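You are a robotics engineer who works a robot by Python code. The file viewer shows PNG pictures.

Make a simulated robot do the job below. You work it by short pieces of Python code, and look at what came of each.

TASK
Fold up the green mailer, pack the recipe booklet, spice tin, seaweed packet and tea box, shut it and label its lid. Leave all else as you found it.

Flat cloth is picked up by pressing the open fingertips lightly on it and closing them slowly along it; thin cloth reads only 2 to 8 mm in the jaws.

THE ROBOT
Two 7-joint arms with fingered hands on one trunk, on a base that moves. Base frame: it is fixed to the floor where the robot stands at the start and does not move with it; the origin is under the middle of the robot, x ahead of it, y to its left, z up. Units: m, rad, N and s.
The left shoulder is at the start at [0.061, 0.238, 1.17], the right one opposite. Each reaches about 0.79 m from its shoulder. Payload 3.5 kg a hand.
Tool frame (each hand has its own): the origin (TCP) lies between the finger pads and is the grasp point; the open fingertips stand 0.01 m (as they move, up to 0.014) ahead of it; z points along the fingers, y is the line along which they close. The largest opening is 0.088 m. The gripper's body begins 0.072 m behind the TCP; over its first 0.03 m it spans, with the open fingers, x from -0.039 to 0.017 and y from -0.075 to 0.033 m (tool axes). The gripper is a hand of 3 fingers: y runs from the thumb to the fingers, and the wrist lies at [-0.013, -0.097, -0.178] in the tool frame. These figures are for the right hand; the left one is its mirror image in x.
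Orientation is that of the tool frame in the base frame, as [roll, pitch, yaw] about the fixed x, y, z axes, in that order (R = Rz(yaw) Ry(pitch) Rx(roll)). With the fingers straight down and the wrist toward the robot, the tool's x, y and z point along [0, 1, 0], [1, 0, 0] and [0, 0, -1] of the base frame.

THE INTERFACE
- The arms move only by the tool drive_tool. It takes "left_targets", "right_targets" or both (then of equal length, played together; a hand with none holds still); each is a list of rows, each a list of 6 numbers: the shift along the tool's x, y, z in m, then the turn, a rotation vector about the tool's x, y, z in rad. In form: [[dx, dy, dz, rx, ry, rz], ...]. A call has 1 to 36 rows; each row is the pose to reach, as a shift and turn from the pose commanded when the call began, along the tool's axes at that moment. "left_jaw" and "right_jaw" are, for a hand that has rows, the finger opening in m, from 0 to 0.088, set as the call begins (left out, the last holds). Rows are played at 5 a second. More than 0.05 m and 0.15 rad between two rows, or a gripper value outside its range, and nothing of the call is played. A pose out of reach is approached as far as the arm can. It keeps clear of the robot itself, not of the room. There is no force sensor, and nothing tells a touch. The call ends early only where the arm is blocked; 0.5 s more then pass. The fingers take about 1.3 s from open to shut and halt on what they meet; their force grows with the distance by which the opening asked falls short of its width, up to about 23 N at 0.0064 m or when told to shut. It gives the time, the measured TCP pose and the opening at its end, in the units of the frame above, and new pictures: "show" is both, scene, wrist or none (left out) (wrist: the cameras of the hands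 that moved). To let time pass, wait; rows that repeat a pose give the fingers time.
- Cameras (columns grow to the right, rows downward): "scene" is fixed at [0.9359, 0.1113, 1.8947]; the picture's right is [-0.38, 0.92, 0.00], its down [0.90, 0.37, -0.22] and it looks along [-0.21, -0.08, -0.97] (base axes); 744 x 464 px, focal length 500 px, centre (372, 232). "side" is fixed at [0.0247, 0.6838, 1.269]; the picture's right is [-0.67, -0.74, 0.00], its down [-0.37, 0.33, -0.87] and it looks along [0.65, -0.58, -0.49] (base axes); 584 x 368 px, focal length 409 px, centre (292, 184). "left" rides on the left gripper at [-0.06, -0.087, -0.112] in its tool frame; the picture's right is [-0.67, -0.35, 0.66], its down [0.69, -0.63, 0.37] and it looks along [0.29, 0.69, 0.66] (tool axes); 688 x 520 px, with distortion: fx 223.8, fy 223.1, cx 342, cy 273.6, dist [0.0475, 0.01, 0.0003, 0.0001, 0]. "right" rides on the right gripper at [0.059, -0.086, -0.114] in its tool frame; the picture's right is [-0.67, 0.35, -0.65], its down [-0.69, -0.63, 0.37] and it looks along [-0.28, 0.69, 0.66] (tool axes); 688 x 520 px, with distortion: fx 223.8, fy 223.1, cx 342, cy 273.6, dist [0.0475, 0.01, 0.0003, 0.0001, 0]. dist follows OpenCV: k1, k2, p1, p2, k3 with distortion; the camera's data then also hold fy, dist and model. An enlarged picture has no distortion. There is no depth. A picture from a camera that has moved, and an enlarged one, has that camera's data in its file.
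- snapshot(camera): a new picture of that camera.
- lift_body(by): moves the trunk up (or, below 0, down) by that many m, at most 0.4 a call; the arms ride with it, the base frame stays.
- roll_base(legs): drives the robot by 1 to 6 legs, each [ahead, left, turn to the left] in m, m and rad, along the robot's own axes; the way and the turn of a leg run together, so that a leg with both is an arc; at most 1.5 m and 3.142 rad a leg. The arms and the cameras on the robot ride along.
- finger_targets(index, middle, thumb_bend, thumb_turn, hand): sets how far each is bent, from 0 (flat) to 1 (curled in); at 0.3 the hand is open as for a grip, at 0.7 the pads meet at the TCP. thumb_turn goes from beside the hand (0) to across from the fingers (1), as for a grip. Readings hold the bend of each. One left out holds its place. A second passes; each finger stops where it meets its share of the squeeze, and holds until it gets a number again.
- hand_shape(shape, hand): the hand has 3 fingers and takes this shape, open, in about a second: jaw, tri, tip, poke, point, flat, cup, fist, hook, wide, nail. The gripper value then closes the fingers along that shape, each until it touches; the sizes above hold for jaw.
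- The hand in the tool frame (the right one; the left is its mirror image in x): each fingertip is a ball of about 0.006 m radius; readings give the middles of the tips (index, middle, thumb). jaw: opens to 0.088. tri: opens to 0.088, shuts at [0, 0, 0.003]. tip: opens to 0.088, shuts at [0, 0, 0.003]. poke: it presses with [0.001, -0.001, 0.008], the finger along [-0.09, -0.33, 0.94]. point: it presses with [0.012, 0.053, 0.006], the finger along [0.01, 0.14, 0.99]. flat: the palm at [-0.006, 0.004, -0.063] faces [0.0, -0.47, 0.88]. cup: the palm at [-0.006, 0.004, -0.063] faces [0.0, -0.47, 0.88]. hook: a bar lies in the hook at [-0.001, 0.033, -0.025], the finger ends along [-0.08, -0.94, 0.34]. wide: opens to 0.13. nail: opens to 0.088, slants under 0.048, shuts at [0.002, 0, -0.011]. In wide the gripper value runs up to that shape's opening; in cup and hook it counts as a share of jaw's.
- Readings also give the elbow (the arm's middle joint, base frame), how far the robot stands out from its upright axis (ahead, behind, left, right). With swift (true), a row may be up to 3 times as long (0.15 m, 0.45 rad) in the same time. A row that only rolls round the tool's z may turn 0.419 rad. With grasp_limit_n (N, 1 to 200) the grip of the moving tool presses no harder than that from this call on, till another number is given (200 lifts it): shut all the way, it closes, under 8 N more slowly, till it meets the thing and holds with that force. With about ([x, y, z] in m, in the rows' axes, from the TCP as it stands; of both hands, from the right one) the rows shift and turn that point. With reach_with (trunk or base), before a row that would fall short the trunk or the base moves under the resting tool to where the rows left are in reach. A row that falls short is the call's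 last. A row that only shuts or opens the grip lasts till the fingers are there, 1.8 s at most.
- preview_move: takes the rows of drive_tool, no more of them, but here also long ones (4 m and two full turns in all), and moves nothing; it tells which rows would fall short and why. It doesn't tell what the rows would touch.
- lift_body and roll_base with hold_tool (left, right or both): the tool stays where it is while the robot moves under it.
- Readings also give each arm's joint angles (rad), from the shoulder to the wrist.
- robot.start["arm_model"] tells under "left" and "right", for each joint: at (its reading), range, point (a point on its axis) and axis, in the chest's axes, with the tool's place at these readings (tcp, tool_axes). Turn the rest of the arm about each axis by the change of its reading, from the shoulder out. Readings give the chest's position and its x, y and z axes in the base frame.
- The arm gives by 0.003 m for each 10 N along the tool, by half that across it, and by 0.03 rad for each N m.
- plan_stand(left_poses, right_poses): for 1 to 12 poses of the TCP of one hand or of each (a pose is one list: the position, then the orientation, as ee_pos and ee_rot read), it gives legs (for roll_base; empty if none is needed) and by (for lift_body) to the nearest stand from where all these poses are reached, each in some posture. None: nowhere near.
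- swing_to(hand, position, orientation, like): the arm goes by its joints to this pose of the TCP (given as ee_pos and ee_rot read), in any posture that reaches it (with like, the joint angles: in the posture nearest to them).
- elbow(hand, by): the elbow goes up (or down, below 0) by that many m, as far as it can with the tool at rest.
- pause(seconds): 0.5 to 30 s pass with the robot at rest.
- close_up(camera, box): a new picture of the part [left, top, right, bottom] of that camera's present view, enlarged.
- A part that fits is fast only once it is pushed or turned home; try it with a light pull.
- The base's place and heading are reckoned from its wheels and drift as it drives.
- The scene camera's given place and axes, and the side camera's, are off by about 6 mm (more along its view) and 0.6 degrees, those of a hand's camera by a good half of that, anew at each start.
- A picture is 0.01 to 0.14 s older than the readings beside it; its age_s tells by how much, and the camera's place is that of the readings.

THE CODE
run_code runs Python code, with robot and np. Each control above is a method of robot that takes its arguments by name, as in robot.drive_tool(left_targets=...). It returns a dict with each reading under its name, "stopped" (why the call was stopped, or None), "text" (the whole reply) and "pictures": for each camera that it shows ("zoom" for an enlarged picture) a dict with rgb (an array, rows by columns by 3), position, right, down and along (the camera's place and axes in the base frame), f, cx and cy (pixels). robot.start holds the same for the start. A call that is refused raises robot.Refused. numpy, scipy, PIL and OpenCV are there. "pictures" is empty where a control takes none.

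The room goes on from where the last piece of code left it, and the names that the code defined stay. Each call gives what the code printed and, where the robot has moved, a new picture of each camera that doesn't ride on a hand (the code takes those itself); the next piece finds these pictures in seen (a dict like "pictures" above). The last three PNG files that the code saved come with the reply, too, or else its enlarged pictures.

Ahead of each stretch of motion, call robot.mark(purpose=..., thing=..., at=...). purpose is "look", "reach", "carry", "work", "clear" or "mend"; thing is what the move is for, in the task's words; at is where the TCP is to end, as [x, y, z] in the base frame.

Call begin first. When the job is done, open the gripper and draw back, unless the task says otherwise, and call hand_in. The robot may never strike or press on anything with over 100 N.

Request:
begin()

```text
The code runs in /workdir/runs/start0.
clock: 0.0
left_ee_pos: [0.543, 0.137, 1.0101]
left_ee_rot: [-3.139, 0.0, 1.571]
left_opening: 0.0879
left_shape: jaw
left_bend: [0.3, 0.3, 0.3, 0.97]
left_fingertips: [[-0.0043, 0.0491, 0.0023], [0.0086, 0.0504, 0.003], [0.0004, -0.05, 0.0011]]
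left_joint angles: [0.895, -0.215, 0.201, 1.883, 0.625, -2.466, 0.901]
left_elbow: [0.2609, 0.1437, 0.9688]
right_ee_pos: [0.4681, -0.2672, 0.9372]
right_ee_rot: [3.14, 0.002, 1.569]
right_opening: 0.0876
right_shape: jaw
right_bend: [0.3, 0.3, 0.3, 0.97]
right_fingertips: [[0.0055, 0.0491, 0.0025], [-0.0092, 0.0505, 0.003], [-0.0006, -0.0494, 0.001]]
right_joint angles: [0.45, 0.33, 0.106, 2.19, 1.18, -2.374, 1.094]
right_elbow: [0.1807, -0.3282, 0.9072]
trunk travel left (down, up): [-0.245, 0.21]
robot x, y, heading: [-0.0013, -0.0024, -0.002]
stands out: [0.607, 0.23, 0.315, 0.389]
chest position: [0.0091, -0.0018, 1.1687]
chest axes: [[0.9928, 0.0001, -0.1201], [0.0, 1.0, 0.0008], [0.1201, -0.0007, 0.9928]]
at 0 s; pictures: scene, side
```

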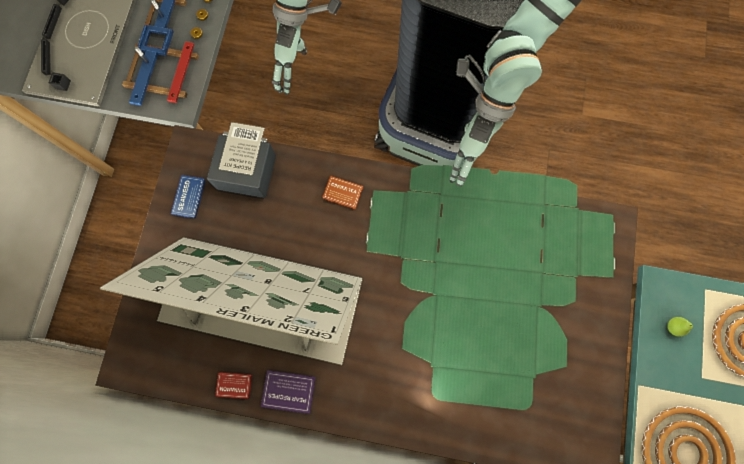

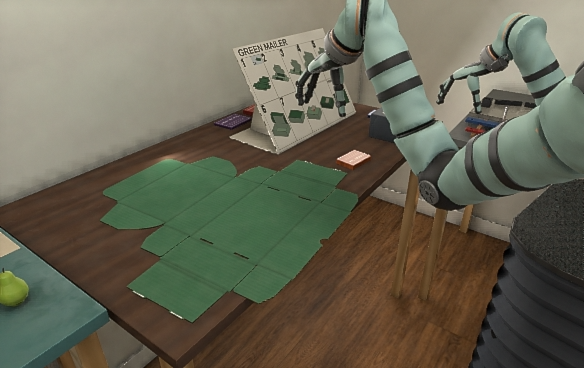

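```python
from PIL import Image
import json
print(robot.start.keys())
for k,v in robot.start.items():
    if k not in ('pictures','text'): print(k, v)
for c,p in robot.start['pictures'].items():
    print(c, {k:(v if k!='rgb' else v.shape) for k,v in p.items()})
def save(r, name, cam='zoom'):
    Image.fromarray(r['pictures'][cam]['rgb']).save(name)
r=robot.close_up(camera='scene', box=[90,225,370,375]); print({k:(v if k!='rgb' else v.shape) for k,v in r['pictures']['zoom'].items()})
Image.fromarray(r['pictures']['zoom']['rgb']).rotate(180).save('a.png')
r=robot.close_up(camera='side', box=[225,25,365,160]); save(r,'b.png')
r=robot.close_up(camera='scene', box=[350,150,640,420]); save(r,'c.png')
```

```text
dict_keys(['stopped', 'text', 'clock', 'left_ee_pos', 'left_ee_rot', 'left_opening', 'left_shape', 'left_bend', 'left_fingertips', 'left_joint angles', 'left_elbow', 'right_ee_pos', 'right_ee_rot', 'right_opening', 'right_shape', 'right_bend', 'right_fingertips', 'right_joint angles', 'right_elbow', 'trunk travel left (down, up)', 'robot x, y, heading', 'stands out', 'chest position', 'chest axes', 'pictures', 'arm_model'])
stopped None
clock 0.0
left_ee_pos [0.543, 0.137, 1.0101]
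left_ee_rot [-3.139, 0.0, 1.571]
left_opening 0.0879
left_shape jaw
left_bend [0.3, 0.3, 0.3, 0.97]
left_fingertips [[-0.0043, 0.0491, 0.0023], [0.0086, 0.0504, 0.003], [0.0004, -0.05, 0.0011]]
left_joint angles [0.895, -0.215, 0.201, 1.883, 0.625, -2.466, 0.901]
left_elbow [0.2609, 0.1437, 0.9688]
right_ee_pos [0.4681, -0.2672, 0.9372]
right_ee_rot [3.14, 0.002, 1.569]
right_opening 0.0876
right_shape jaw
right_bend [0.3, 0.3, 0.3, 0.97]
right_fingertips [[0.0055, 0.0491, 0.0025], [-0.0092, 0.0505, 0.003], [-0.0006, -0.0494, 0.001]]
right_joint angles [0.45, 0.33, 0.106, 2.19, 1.18, -2.374, 1.094]
right_elbow [0.1807, -0.3282, 0.9072]
trunk travel left (down, up) [-0.245, 0.21]
robot x, y, heading [-0.0013, -0.0024, -0.002]
stands out [0.607, 0.23, 0.315, 0.389]
chest position [0.0091, -0.0018, 1.1687]
chest axes [[0.9928, 0.0001, -0.1201], [0.0, 1.0, 0.0008], [0.1201, -0.0007, 0.9928]]
arm_model {'left': {'at': [0.89588, -0.2152, 0.20054, 1.88338, 0.625, -2.4658, 0.89989], 'range': [[-1.15192, 2.96706], [-0.40143, 2.56563], [-2.56563, 2.56563], [0.03491, 2.51327], [-2.86234, 2.86234], [-2.86234, 2.86234], [-3.00197, 3.00197]], 'point': [[0.0366, 0.1739, 0.0008], [0.0521, 0.2391, 0.0079], [0.1137, 0.211, -0.052], [0.2771, 0.1443, -0.1708], [0.3425, 0.1405, -0.1007], [0.4289, 0.1513, 0.0731], [0.4671, 0.1513, 0.0335]], 'axis': [[0.0008, -0.9556, -0.2948], [0.6228, -0.2302, 0.7478], [-0.6812, 0.3106, 0.6629], [-0.2531, -0.9496, 0.1848], [-0.4442, -0.0557, -0.8942], [-0.8353, -0.5385, -0.1109], [-0.6946, 0.0004, 0.7194]], 'slides': [False, False, False, False, False, False, False], 'tcp': [0.5467, 0.1386, -0.0916], 'tool_axes': [[-0.0001, 1.0, -0.0007], [0.9926, 0.0001, 0.1218], [0.1218, -0.0007, -0.9926]]}, 'right': {'at': [0.44977, 0.32987, 0.10594, 2.18986, 1.18072, -2.37312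, 1.09415], 'range': [[-1.15192, 2.96706], [-0.40143, 2.56563], [-2.56563, 2.56563], [0.03491, 2.51327], [-2.86234, 2.86234], [-2.86234, 2.86234], [-3.00197, 3.00197]], 'point': [[0.0365, -0.1721, 0.001], [0.0452, -0.2389, 0.003], [0.0847, -0.2656, -0.0738], [0.2025, -0.327, -0.2399], [0.2711, -0.3158, -0.1737], [0.3632, -0.2781, -0.0067], [0.4014, -0.2781, -0.0463]], 'axis': [[-0.0009, -0.9551, 0.2962], [-0.8994, -0.1287, -0.4178], [0.4369, -0.2952, -0.8497], [-0.109, -0.955, 0.2757], [0.4736, 0.194, 0.8591], [0.9009, -0.3971, 0.1752], [0.6948, -0.0006, -0.7192]], 'slides': [False, False, False, False, False, False, False], 'tcp': [0.481, -0.2655, -0.1714], 'tool_axes': [[0.0, 1.0, -0.0008], [0.9925, 0.0001, 0.1221], [0.1221, -0.0008, -0.9925]]}}
scene {'position': array([0.9359, 0.1113, 1.8947]), 'right': array([-0.3804,  0.9248,  0.    ]), 'down': array([ 0.9017,  0.3709, -0.2221]), 'along': array([-0.2054, -0.0845, -0.975 ]), 'f': 499.8, 'cx': 372.0, 'cy': 232.0, 'age_s': 0.086, 'rgb': (464, 744, 3)}
right {'position': array([ 0.3832, -0.208 ,  1.0495]), 'right': array([ 0.3488, -0.6713,  0.6539]), 'down': array([-0.6298, -0.6846, -0.3668]), 'along': array([ 0.694 , -0.2839, -0.6617]), 'f': 223.8, 'cx': 342.0, 'cy': 273.6, 'fy': 223.1, 'dist': array([0.0475, 0.01  , 0.0003, 0.0001, 0.    ]), 'model': 'radial', 'age_s': 0.05, 'rgb': (520, 688, 3)}
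left {'position': array([0.4576, 0.0768, 1.1205]), 'right': array([-0.3491, -0.6682, -0.657 ]), 'down': array([-0.6309,  0.6861, -0.3624]), 'along': array([ 0.6928,  0.2879, -0.6611]), 'f': 223.8, 'cx': 342.0, 'cy': 273.6, 'fy': 223.1, 'dist': array([0.0475, 0.01  , 0.0003, 0.0001, 0.    ]), 'model': 'radial', 'age_s': 0.033, 'rgb': (520, 688, 3)}
side {'position': array([0.0247, 0.6838, 1.269 ]), 'right': array([-0.667, -0.745,  0.   ]), 'down': array([-0.3673,  0.3289, -0.87  ]), 'along': array([ 0.6482, -0.5803, -0.493 ]), 'f': 408.7, 'cx': 292.0, 'cy': 184.0, 'age_s': 0.109, 'rgb': (368, 584, 3)}
{'position': array([0.9359, 0.1113, 1.8947]), 'right': array([-0.3804,  0.9248,  0.    ]), 'down': array([ 0.9017,  0.3709, -0.2221]), 'along': array([-0.2054, -0.0845, -0.975 ]), 'f': 1328.0, 'cx': 749.3, 'cy': 51.3, 'age_s': 0.086, 'rgb': (464, 744, 3)}
at 0 s; pictures: a.png, b.png, c.png
```

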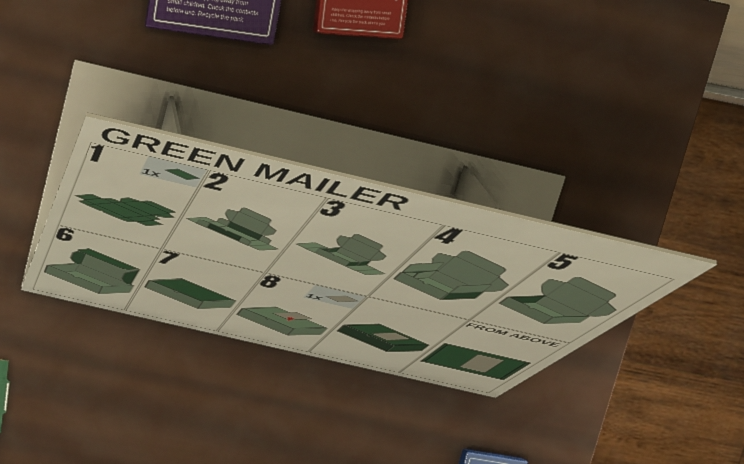

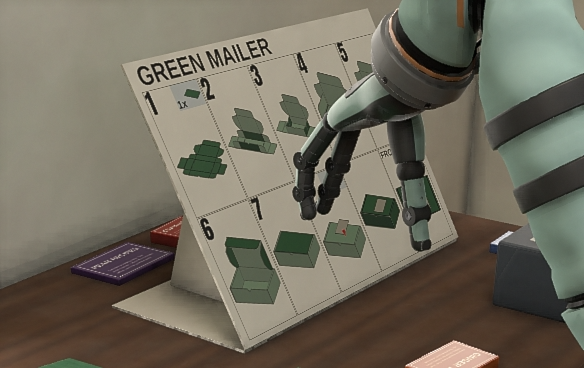

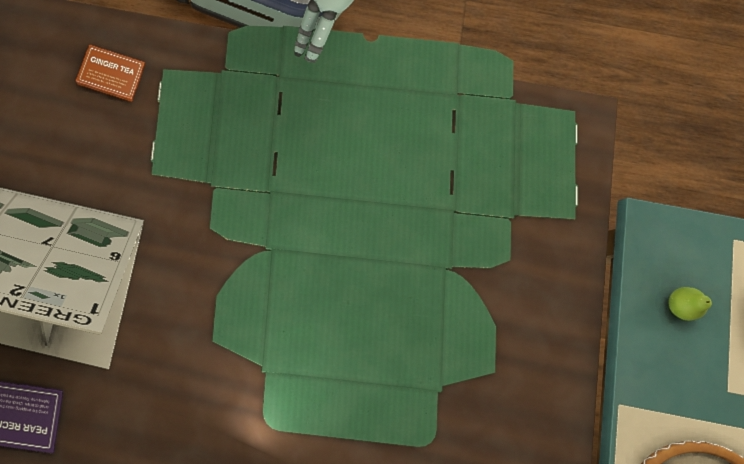

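```python
import cv2
def zoom(cam, box):
    r=robot.close_up(camera=cam, box=list(box)); return r['pictures']['zoom']
def ray(p,u,v):
    x=(u-p['cx'])/p['f']; y=(v-p['cy'])/p.get('fy',p['f'])
    if 'dist' in p and p.get('dist') is not None:
        K=np.array([[p['f'],0,p['cx']],[0,p['fy'],p['cy']],[0,0,1]])
        x,y=cv2.undistortPoints(np.array([[[u,v]]],float),K,np.array(p['dist'],float))[0,0]
    d=x*np.array(p['right'])+y*np.array(p['down'])+np.array(p['along'])
    return np.array(p['position']), d/np.linalg.norm(d)
def hit(p,u,v,z):
    o,d=ray(p,u,v); return o+d*(z-o[2])/d[2]
def proj(p,P):
    P=np.atleast_2d(P)-np.array(p['position'])
    x=P@np.array(p['right']);y=P@np.array(p['down']);z=P@np.array(p['along'])
    x=x/z;y=y/z
    if 'dist' in p and p.get('dist') is not None:
        k1,k2,p1,p2,k3=p['dist']; r2=x*x+y*y; f=1+k1*r2+k2*r2**2+k3*r2**3
        x,y=x*f+2*p1*x*y+p2*(r2+2*x*x), y*f+p1*(r2+2*y*y)+2*p2*x*y
    return np.stack([x*p['f']+p['cx'], y*p.get('fy',p['f'])+p['cy']],-1)
def tri(obs):
    A=np.zeros((3,3));b=np.zeros(3);rs=[]
    for p,u,v in obs:
        o,d=ray(p,u,v);M=np.eye(3)-np.outer(d,d);A+=M;b+=M@o;rs.append((o,M))
    X=np.linalg.solve(A,b);return X,[float(np.linalg.norm(M@(X-o))) for o,M in rs]
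sc0=robot.start['pictures']['scene']; sd0=robot.start['pictures']['side']
# board corners in the scene picture: top-left(as read), top-right, bottom-right, bottom-left
src=np.float32([[337.5,330],[100.5,289],[183,238],[362,279]])
W,H=1800,1100
Hm=cv2.getPerspectiveTransform(np.float32([[0,0],[W,0],[W,H],[0,H]]),src)
out=np.zeros((H,W,3),np.uint8)
xx,yy=np.meshgrid(np.arange(W),np.arange(H))
q=np.stack([xx,yy,np.ones_like(xx)],-1)@Hm.T; u=q[...,0]/q[...,2]; v=q[...,1]/q[...,2]
for box in [(95,230,219,307),(170,232,294,309),(245,255,369,332),(170,275,294,352),(245,275,369,352)]:
    z=zoom('scene',box)
    s=z['f']/sc0['f']
    uu=((u-372)*s+z['cx']).astype(np.float32); vv=((v-232)*s+z['cy']).astype(np.float32)
    m=(uu>2)&(uu<741)&(vv>2)&(vv<461)
    w=cv2.remap(z['rgb'],uu,vv,cv2.INTER_CUBIC); out[m]=w[m]
Image.fromarray(out).save('a.png')
Image.fromarray(robot.start['pictures']['left']['rgb']).save('b.png')
Image.fromarray(robot.start['pictures']['right']['rgb']).save('c.png')
```

```text
at 0 s; pictures: a.png, b.png, c.png
```

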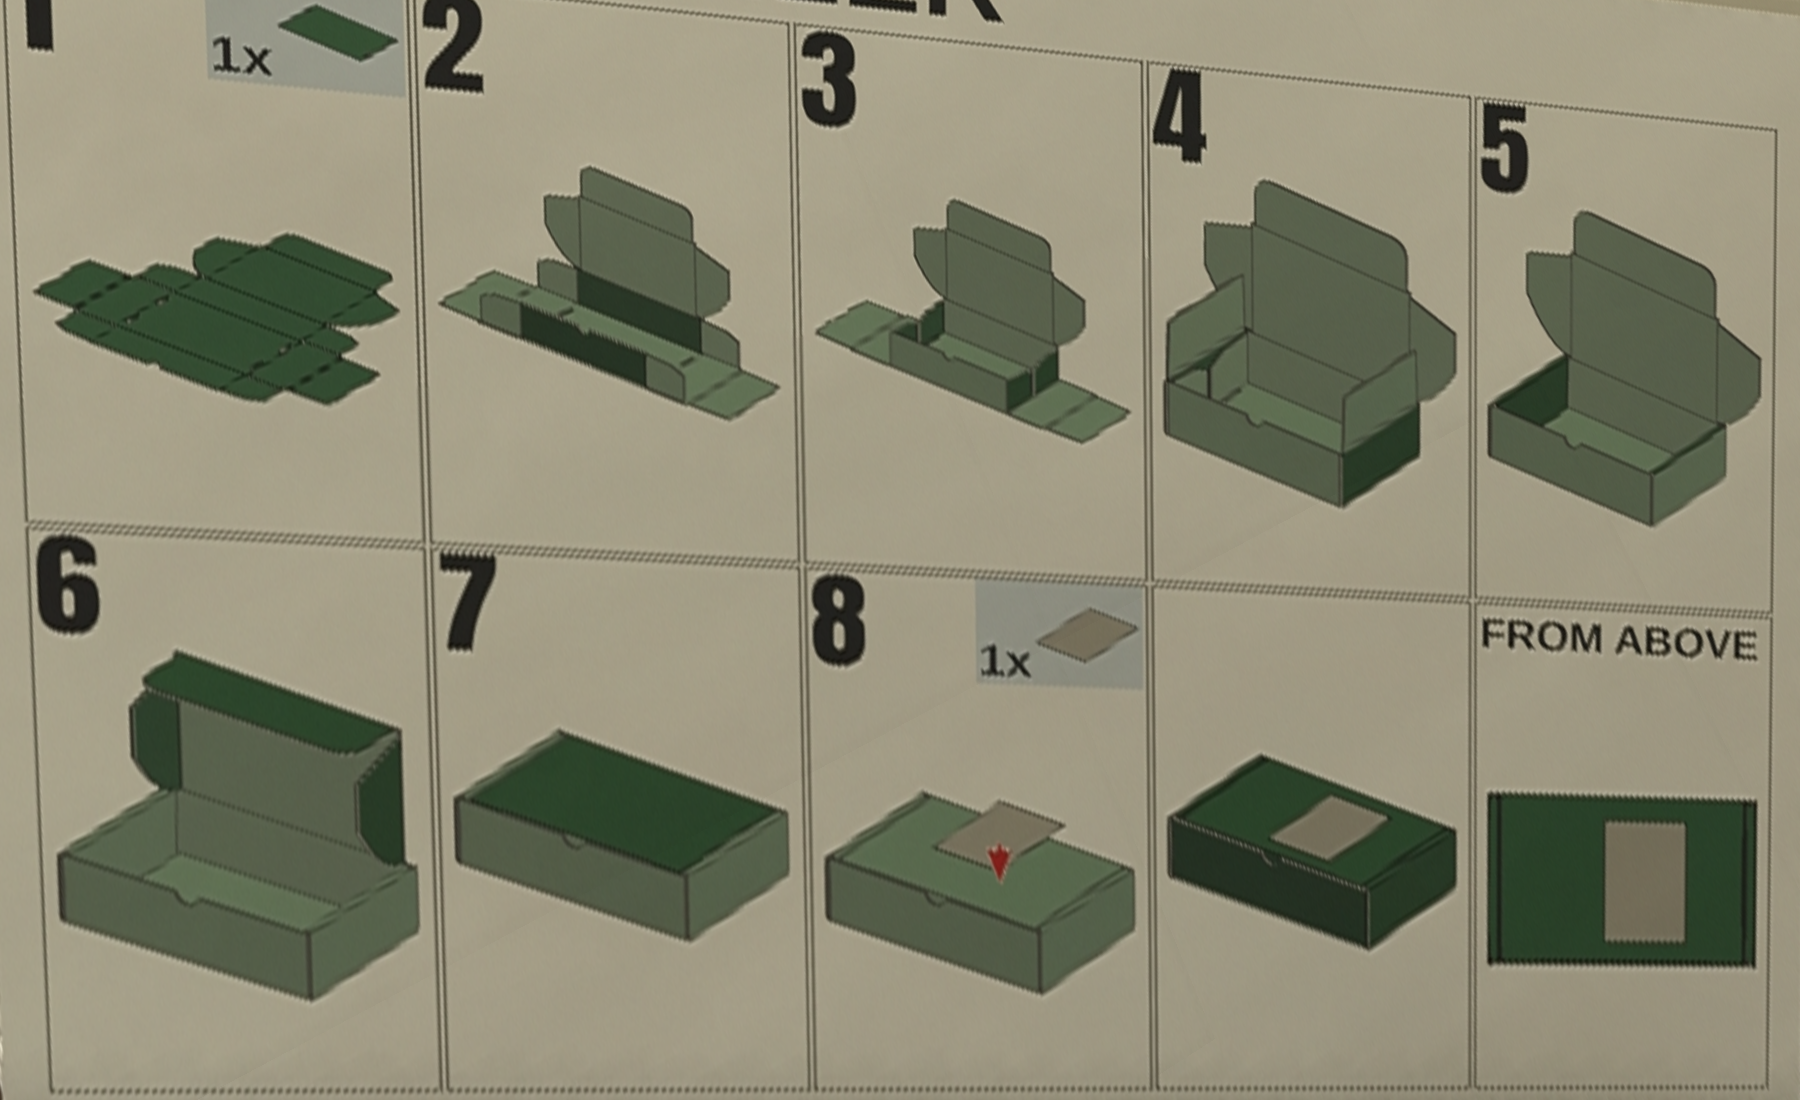

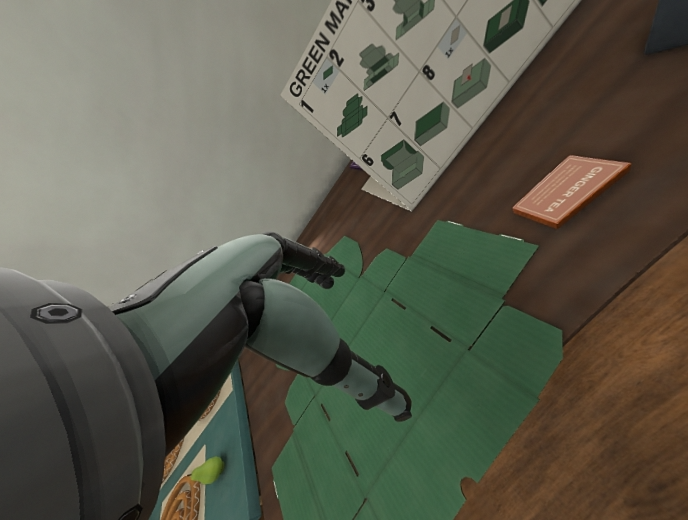

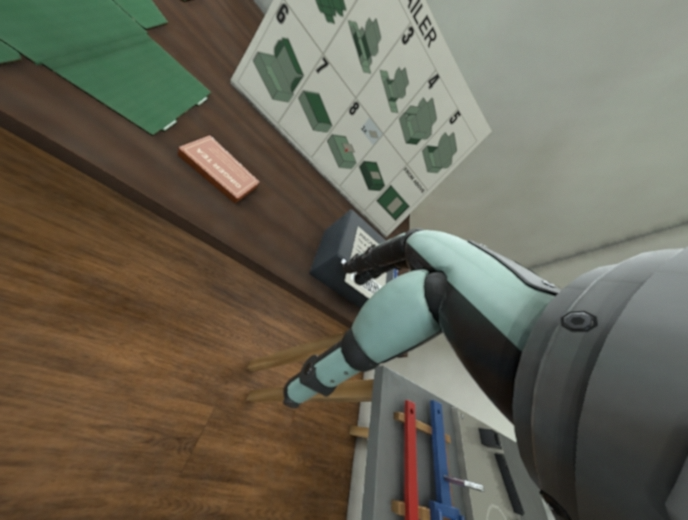

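```python
zs1=zoom('scene',(355,155,525,300)); zs2=zoom('scene',(490,165,640,315)); zd1=zoom('side',(90,140,370,330))
def sv(p,name,scale=1):
    im=Image.fromarray(p['rgb'])
    if scale!=1: im=im.resize((int(im.width*scale),int(im.height*scale)),Image.BICUBIC)
    im.save(name)
sv(zs1,'a.png',2);sv(zs2,'b.png',2);sv(zd1,'c.png',2)
```

```text
at 0 s; pictures: a.png, b.png, c.png
```

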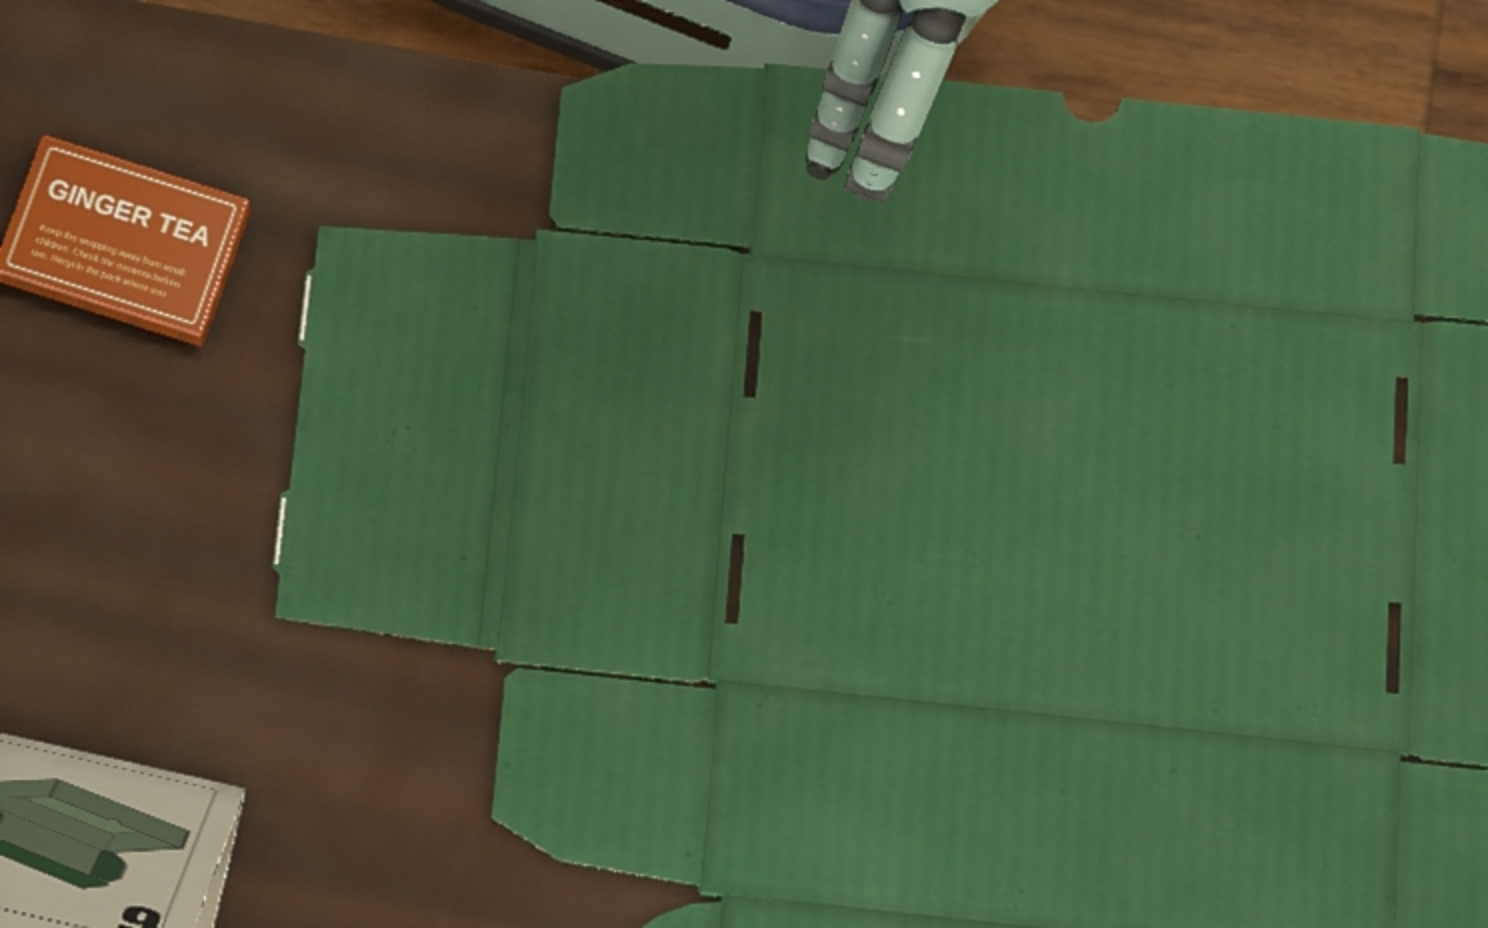

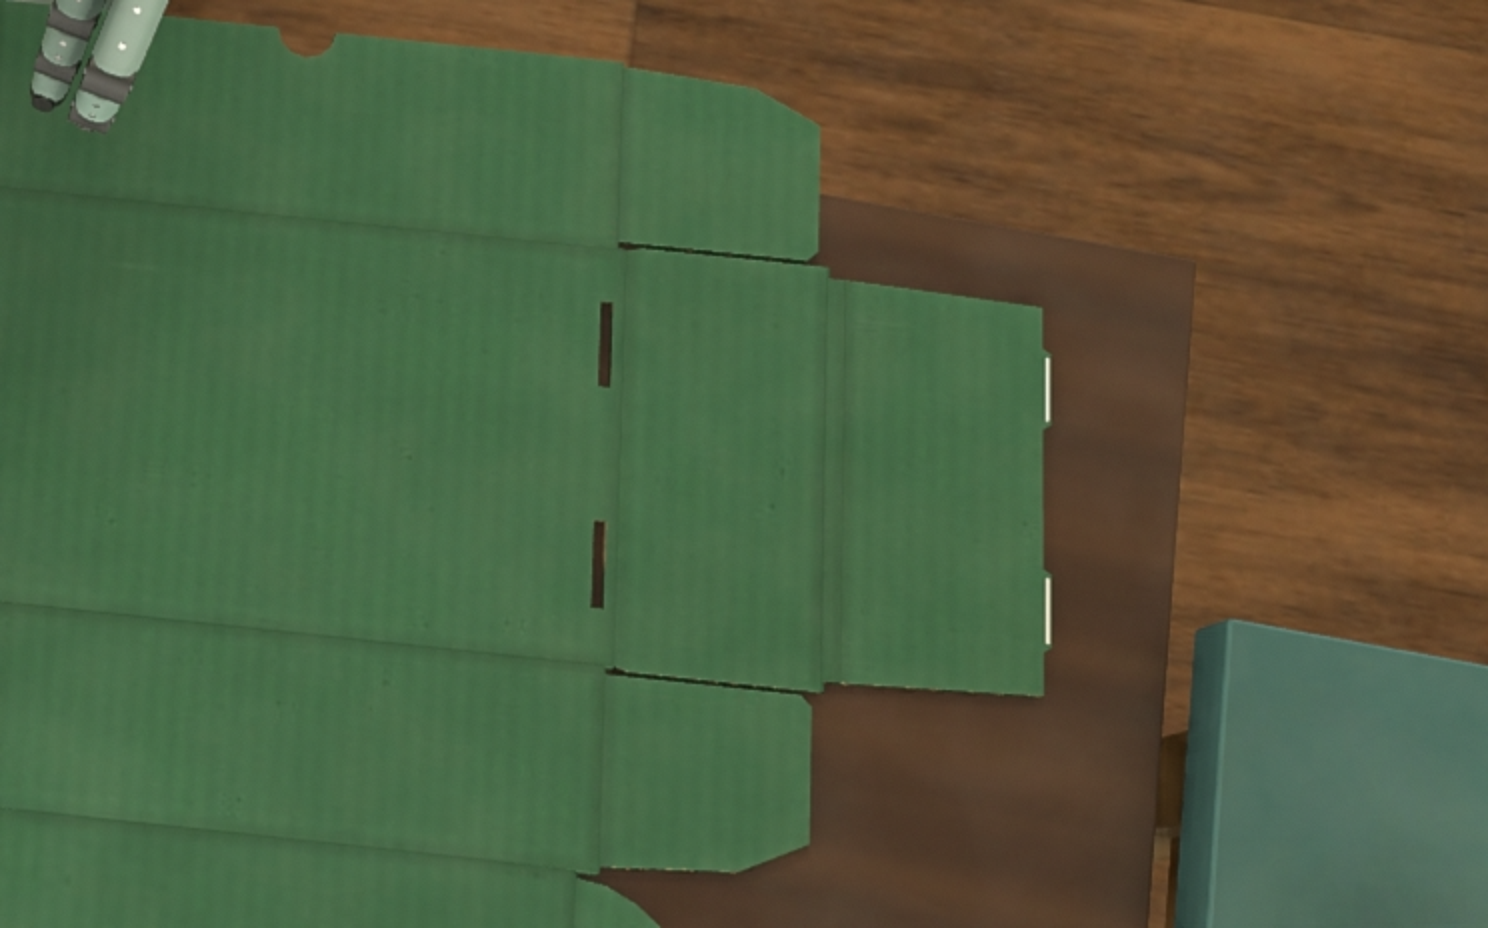

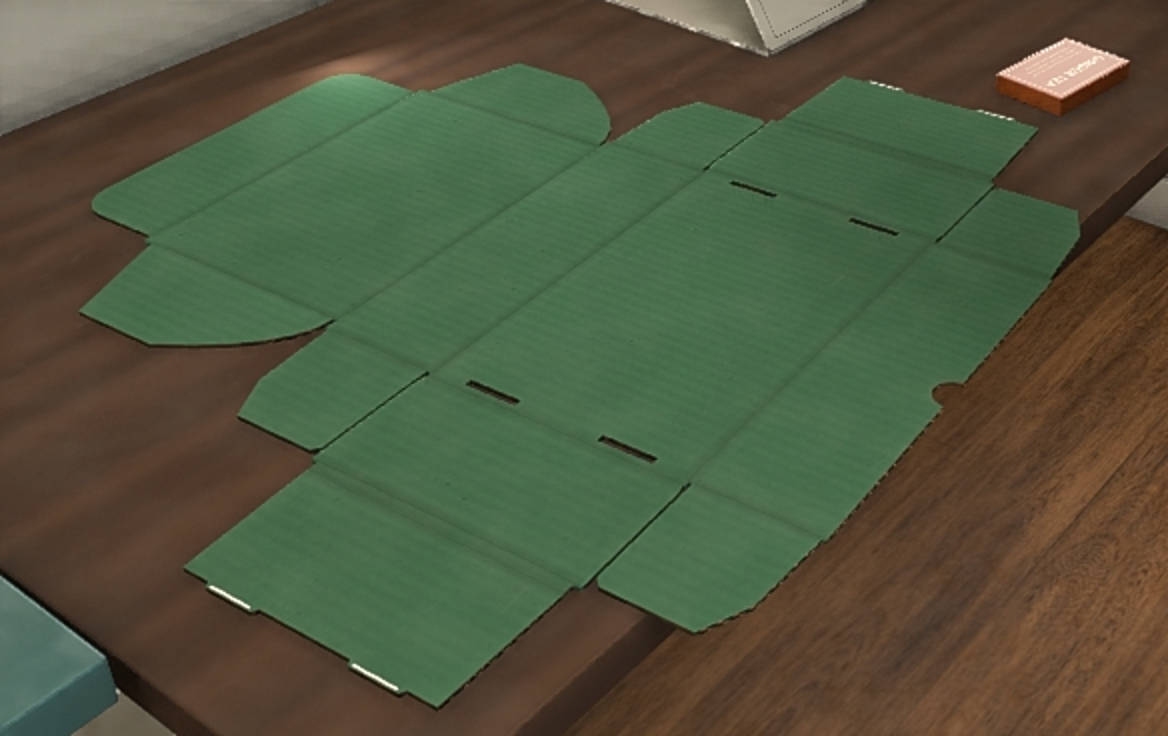

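```python
np.set_printoptions(precision=4,suppress=True,linewidth=160)
def h(u): return (u+0.5)/2-0.5
pts={
'slotR_front':[(zs1,753,354),(zd1,873,227)],
'slotR_back':[(zs1,735,579),(zd1,753,189)],
'slotL_front':[(zs2,605,344),(zd1,627,449)],
'slotL_back':[(zs2,598,564),(zd1,493,392)],
'Lin_front':[(zs2,1042,308),(zd1,440,705)],
'Lin_back':[(zs2,1043,695),(zd1,185,568)],
'Rin_front':[(zs1,320,227),(zd1,1037,126)],
'Rin_back':[(zs1,276,617),(zd1,843,77)],
'cFL':[(zs2,619,245),(zd1,689,485)],
'cBL':[(zs2,607,671),(zd1,428,373)],
'cFR':[(zs1,749,250),(zd1,937,241)],
'cBR':[(zs1,715,685),(zd1,706,169)],
'teaTop_a':[(zs1,249,199),(zd1,1061,96)],
}
for k,o in pts.items():
    X,e=tri([(p,h(u),h(v)) for p,u,v in o]); print(k,X,np.round(e,4))
zl=zoom('left',(260,200,600,520)); sv(zl,'a.png',2)
zr=zoom('right',(0,0,290,220)); sv(zr,'b.png',2)
```

```text
slotR_front [0.5926 0.141  0.786 ] [0.0026 0.0026]
slotR_back [0.6727 0.1646 0.7862] [0.0019 0.0019]
slotL_front [0.5269 0.3636 0.7841] [0.0027 0.0027]
slotL_back [0.6072 0.3872 0.7842] [0.0022 0.0022]
Lin_front [0.4513 0.5087 0.7827] [0.0038 0.0038]
Lin_back [0.5914 0.5511 0.7822] [0.0024 0.0024]
Rin_front [ 0.6086 -0.0202  0.7891] [0.0023 0.0023]
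Rin_back [0.7478 0.0207 0.7873] [0.0009 0.0009]
cFL [0.488  0.3568 0.783 ] [0.0029 0.0029]
cBL [0.6434 0.4028 0.7836] [0.0019 0.0019]
cFR [0.5564 0.1256 0.7867] [0.0031 0.0031]
cBR [0.7108 0.1712 0.7866] [0.0022 0.0022]
teaTop_a [ 0.612  -0.0463  0.8007] [0.0023 0.0023]
at 0 s; pictures: a.png, b.png
```

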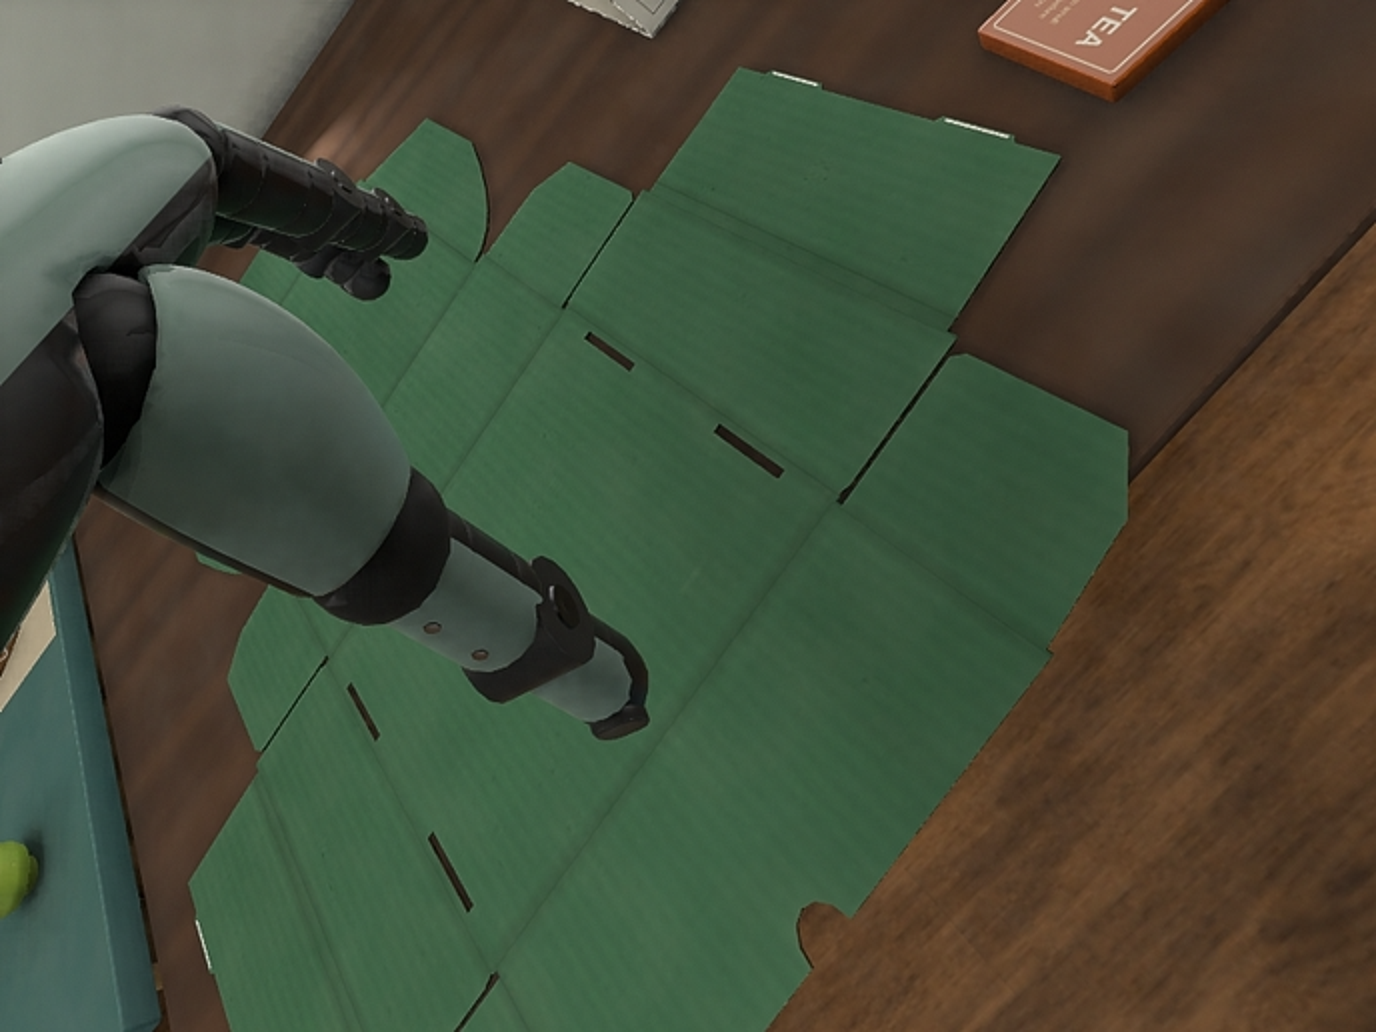

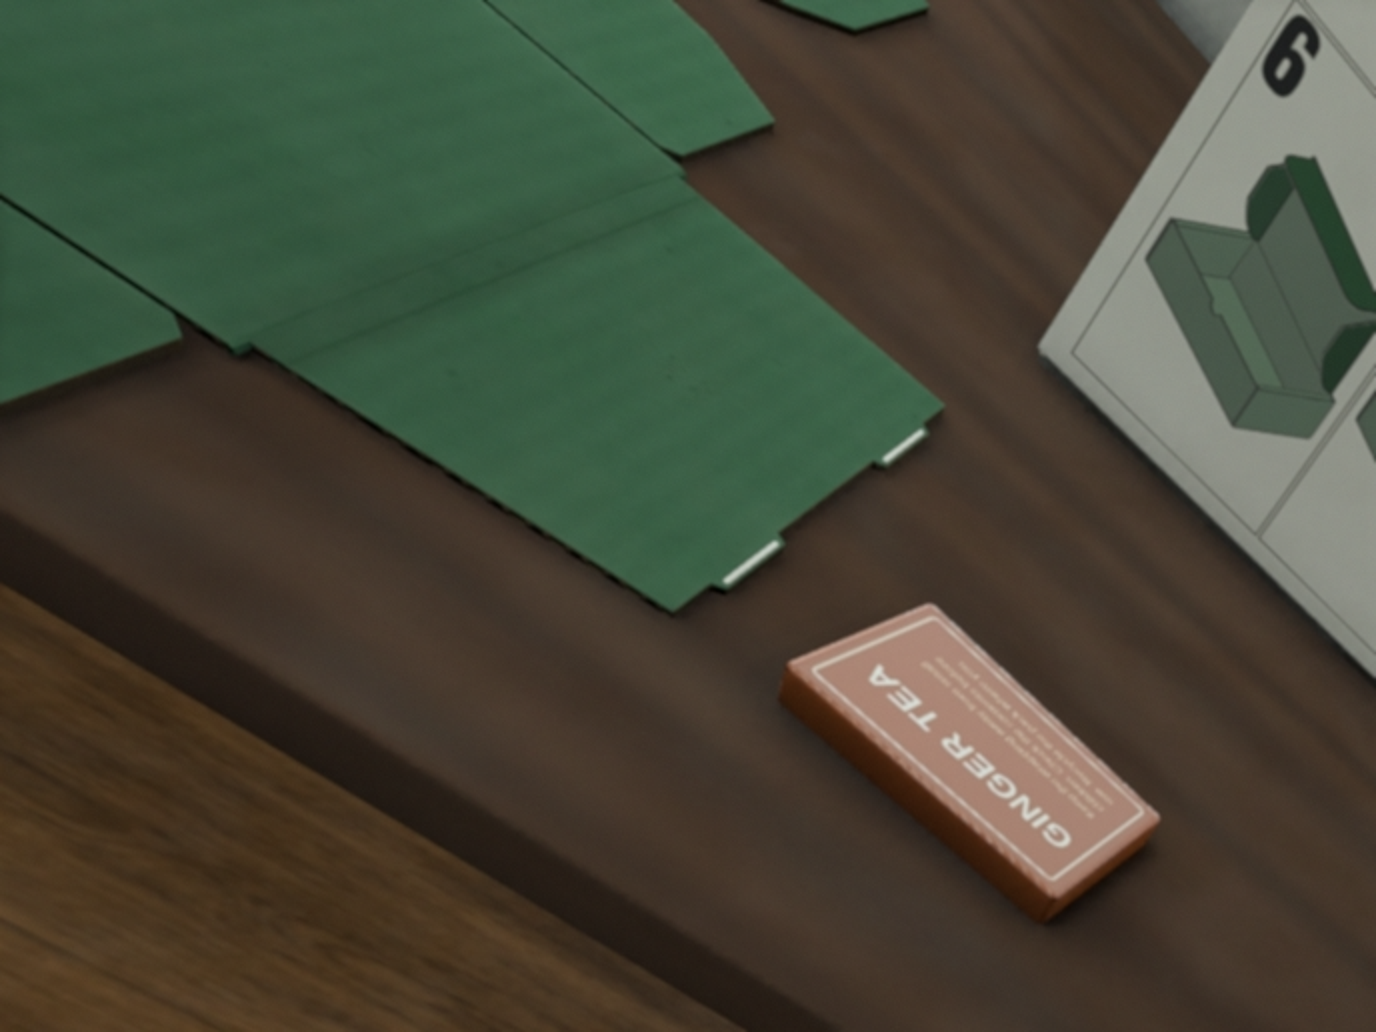

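```python
from scipy.spatial.transform import Rotation as Rot
def pose(r,hand): return np.array(r[hand+'_ee_pos']), Rot.from_euler('xyz',r[hand+'_ee_rot']).as_matrix()
def tips(r,hand):
    p,R=pose(r,hand); return p+np.array(r[hand+'_fingertips'])@R.T
S=robot.start
za=zoom('scene',(420,115,520,195)); zb=zoom('scene',(240,25,340,105)); zc=zoom('side',(280,50,380,130)); zd=zoom('side',(420,50,520,130))
def ann(p,P,scale=2,col=(255,0,0)):
    im=cv2.resize(p['rgb'],None,fx=scale,fy=scale,interpolation=cv2.INTER_CUBIC)
    for q in proj(p,P):
        cv2.drawMarker(im,(int(q[0]*scale),int(q[1]*scale)),col,cv2.MARKER_CROSS,12,1)
    return im
Image.fromarray(np.hstack([ann(za,tips(S,'left'),1),ann(zb,tips(S,'right'),1)])).save('a.png')
Image.fromarray(np.hstack([ann(zc,tips(S,'left'),1.4),ann(zd,tips(S,'right'),1.4)])).save('b.png')
Image.fromarray(np.hstack([ann(S['pictures']['left'],tips(S,'left'),1),ann(S['pictures']['right'],tips(S,'right'),1)])).save('c.png')
for z,hh,s in((za,'left',1),(zb,'right',1),(zc,'left',1.4),(zd,'right',1.4)): print(proj(z,tips(S,hh))*s)
```

```text
[[271.1433 352.4032]
 [307.0162 371.1506]
 [389.9813  91.0147]]
[[336.4045 367.609 ]
 [298.2864 357.4325]
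 [432.1164 135.9188]]
[[267.6023 339.6934]
 [234.3737 349.8521]
 [497.0622 421.3125]]
[[220.6772 350.3637]
 [237.1478 342.6542]
 [470.8645 407.6862]]
at 0 s; pictures: a.png, b.png, c.png
```

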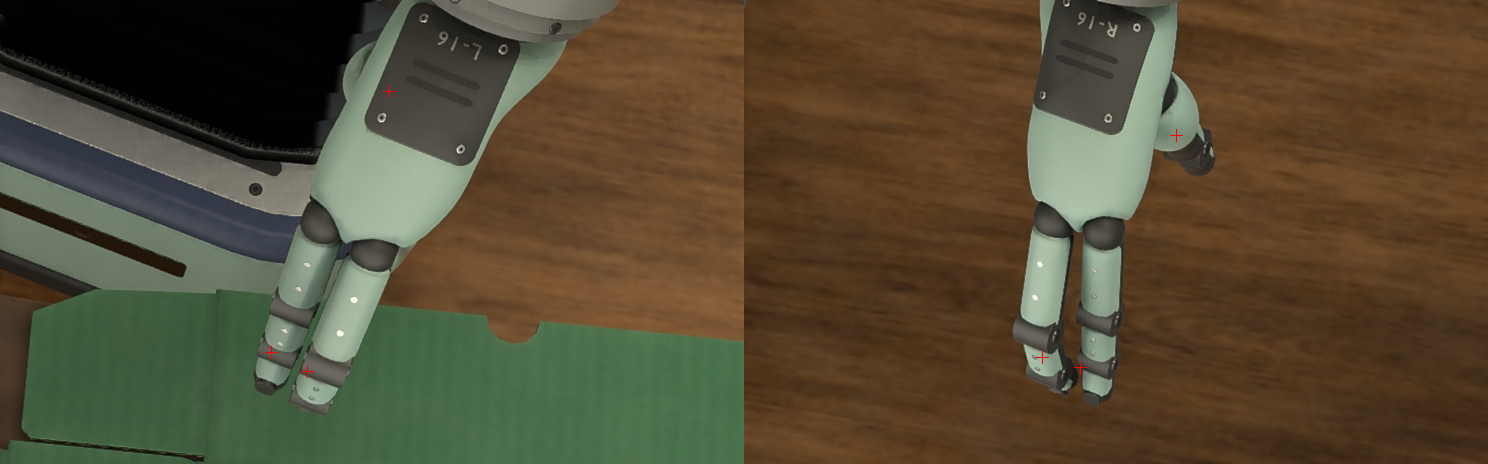

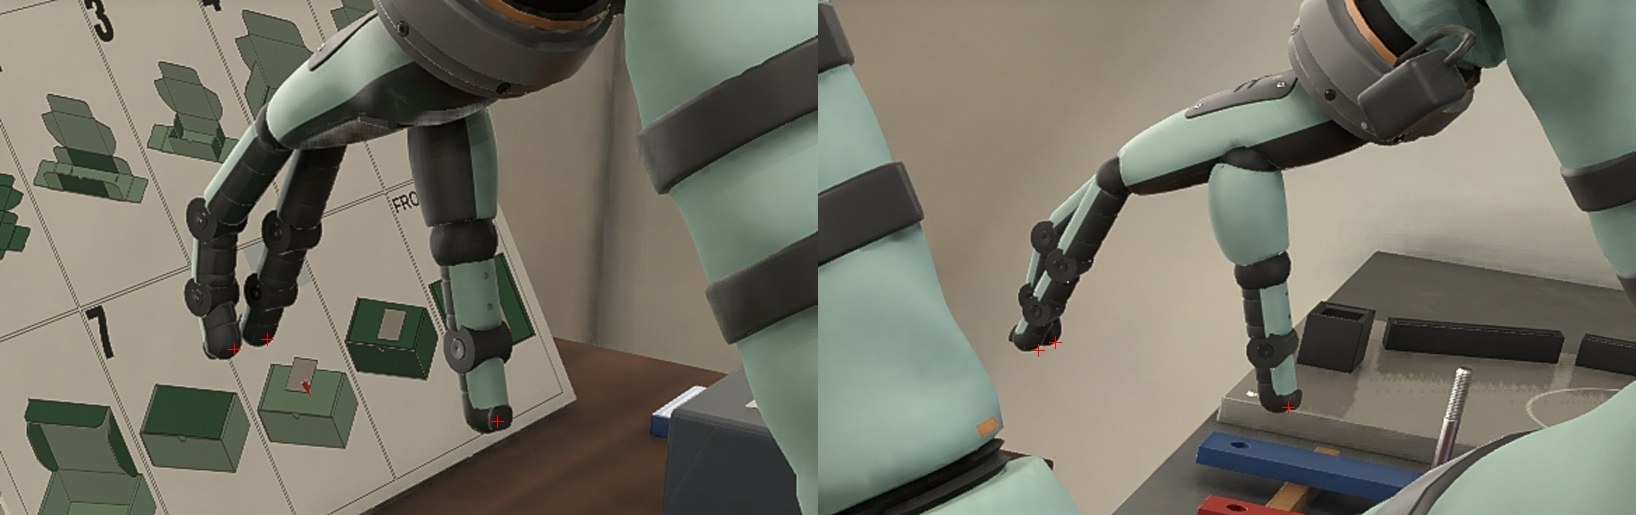

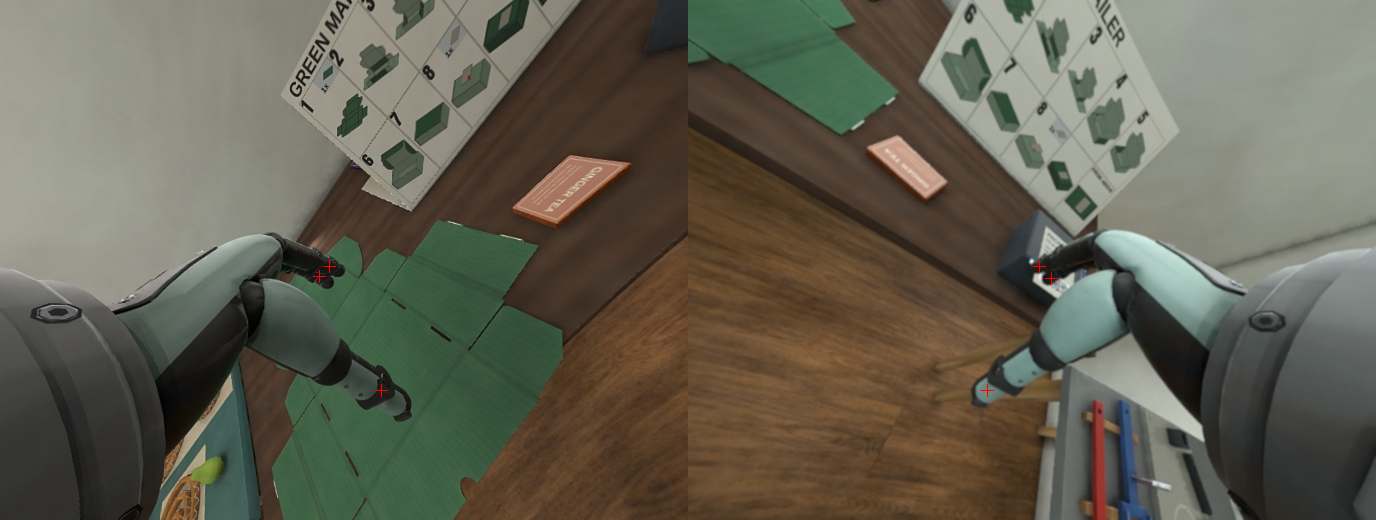

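```python
zl2=zoom('left',(295,235,355,300)); zl3=zoom('left',(360,365,430,435)); zr2=zoom('right',(330,240,390,300)); zr3=zoom('right',(270,355,340,425))
Image.fromarray(np.vstack([np.hstack([zl2['rgb'],zl3['rgb']]),np.hstack([zr2['rgb'],zr3['rgb']])])).save('a.png')
zl4=zoom('left',(260,60,660,260)); sv(zl4,'b.png',2)
zs3=zoom('scene',(310,165,400,250)); zd2=zoom('side',(320,135,390,180))
Image.fromarray(np.vstack([zs3['rgb'],np.pad(zd2['rgb'],((0,0),(0,160),(0,0)))])).save('c.png')
```

```text
at 0 s; pictures: a.png, b.png, c.png
```

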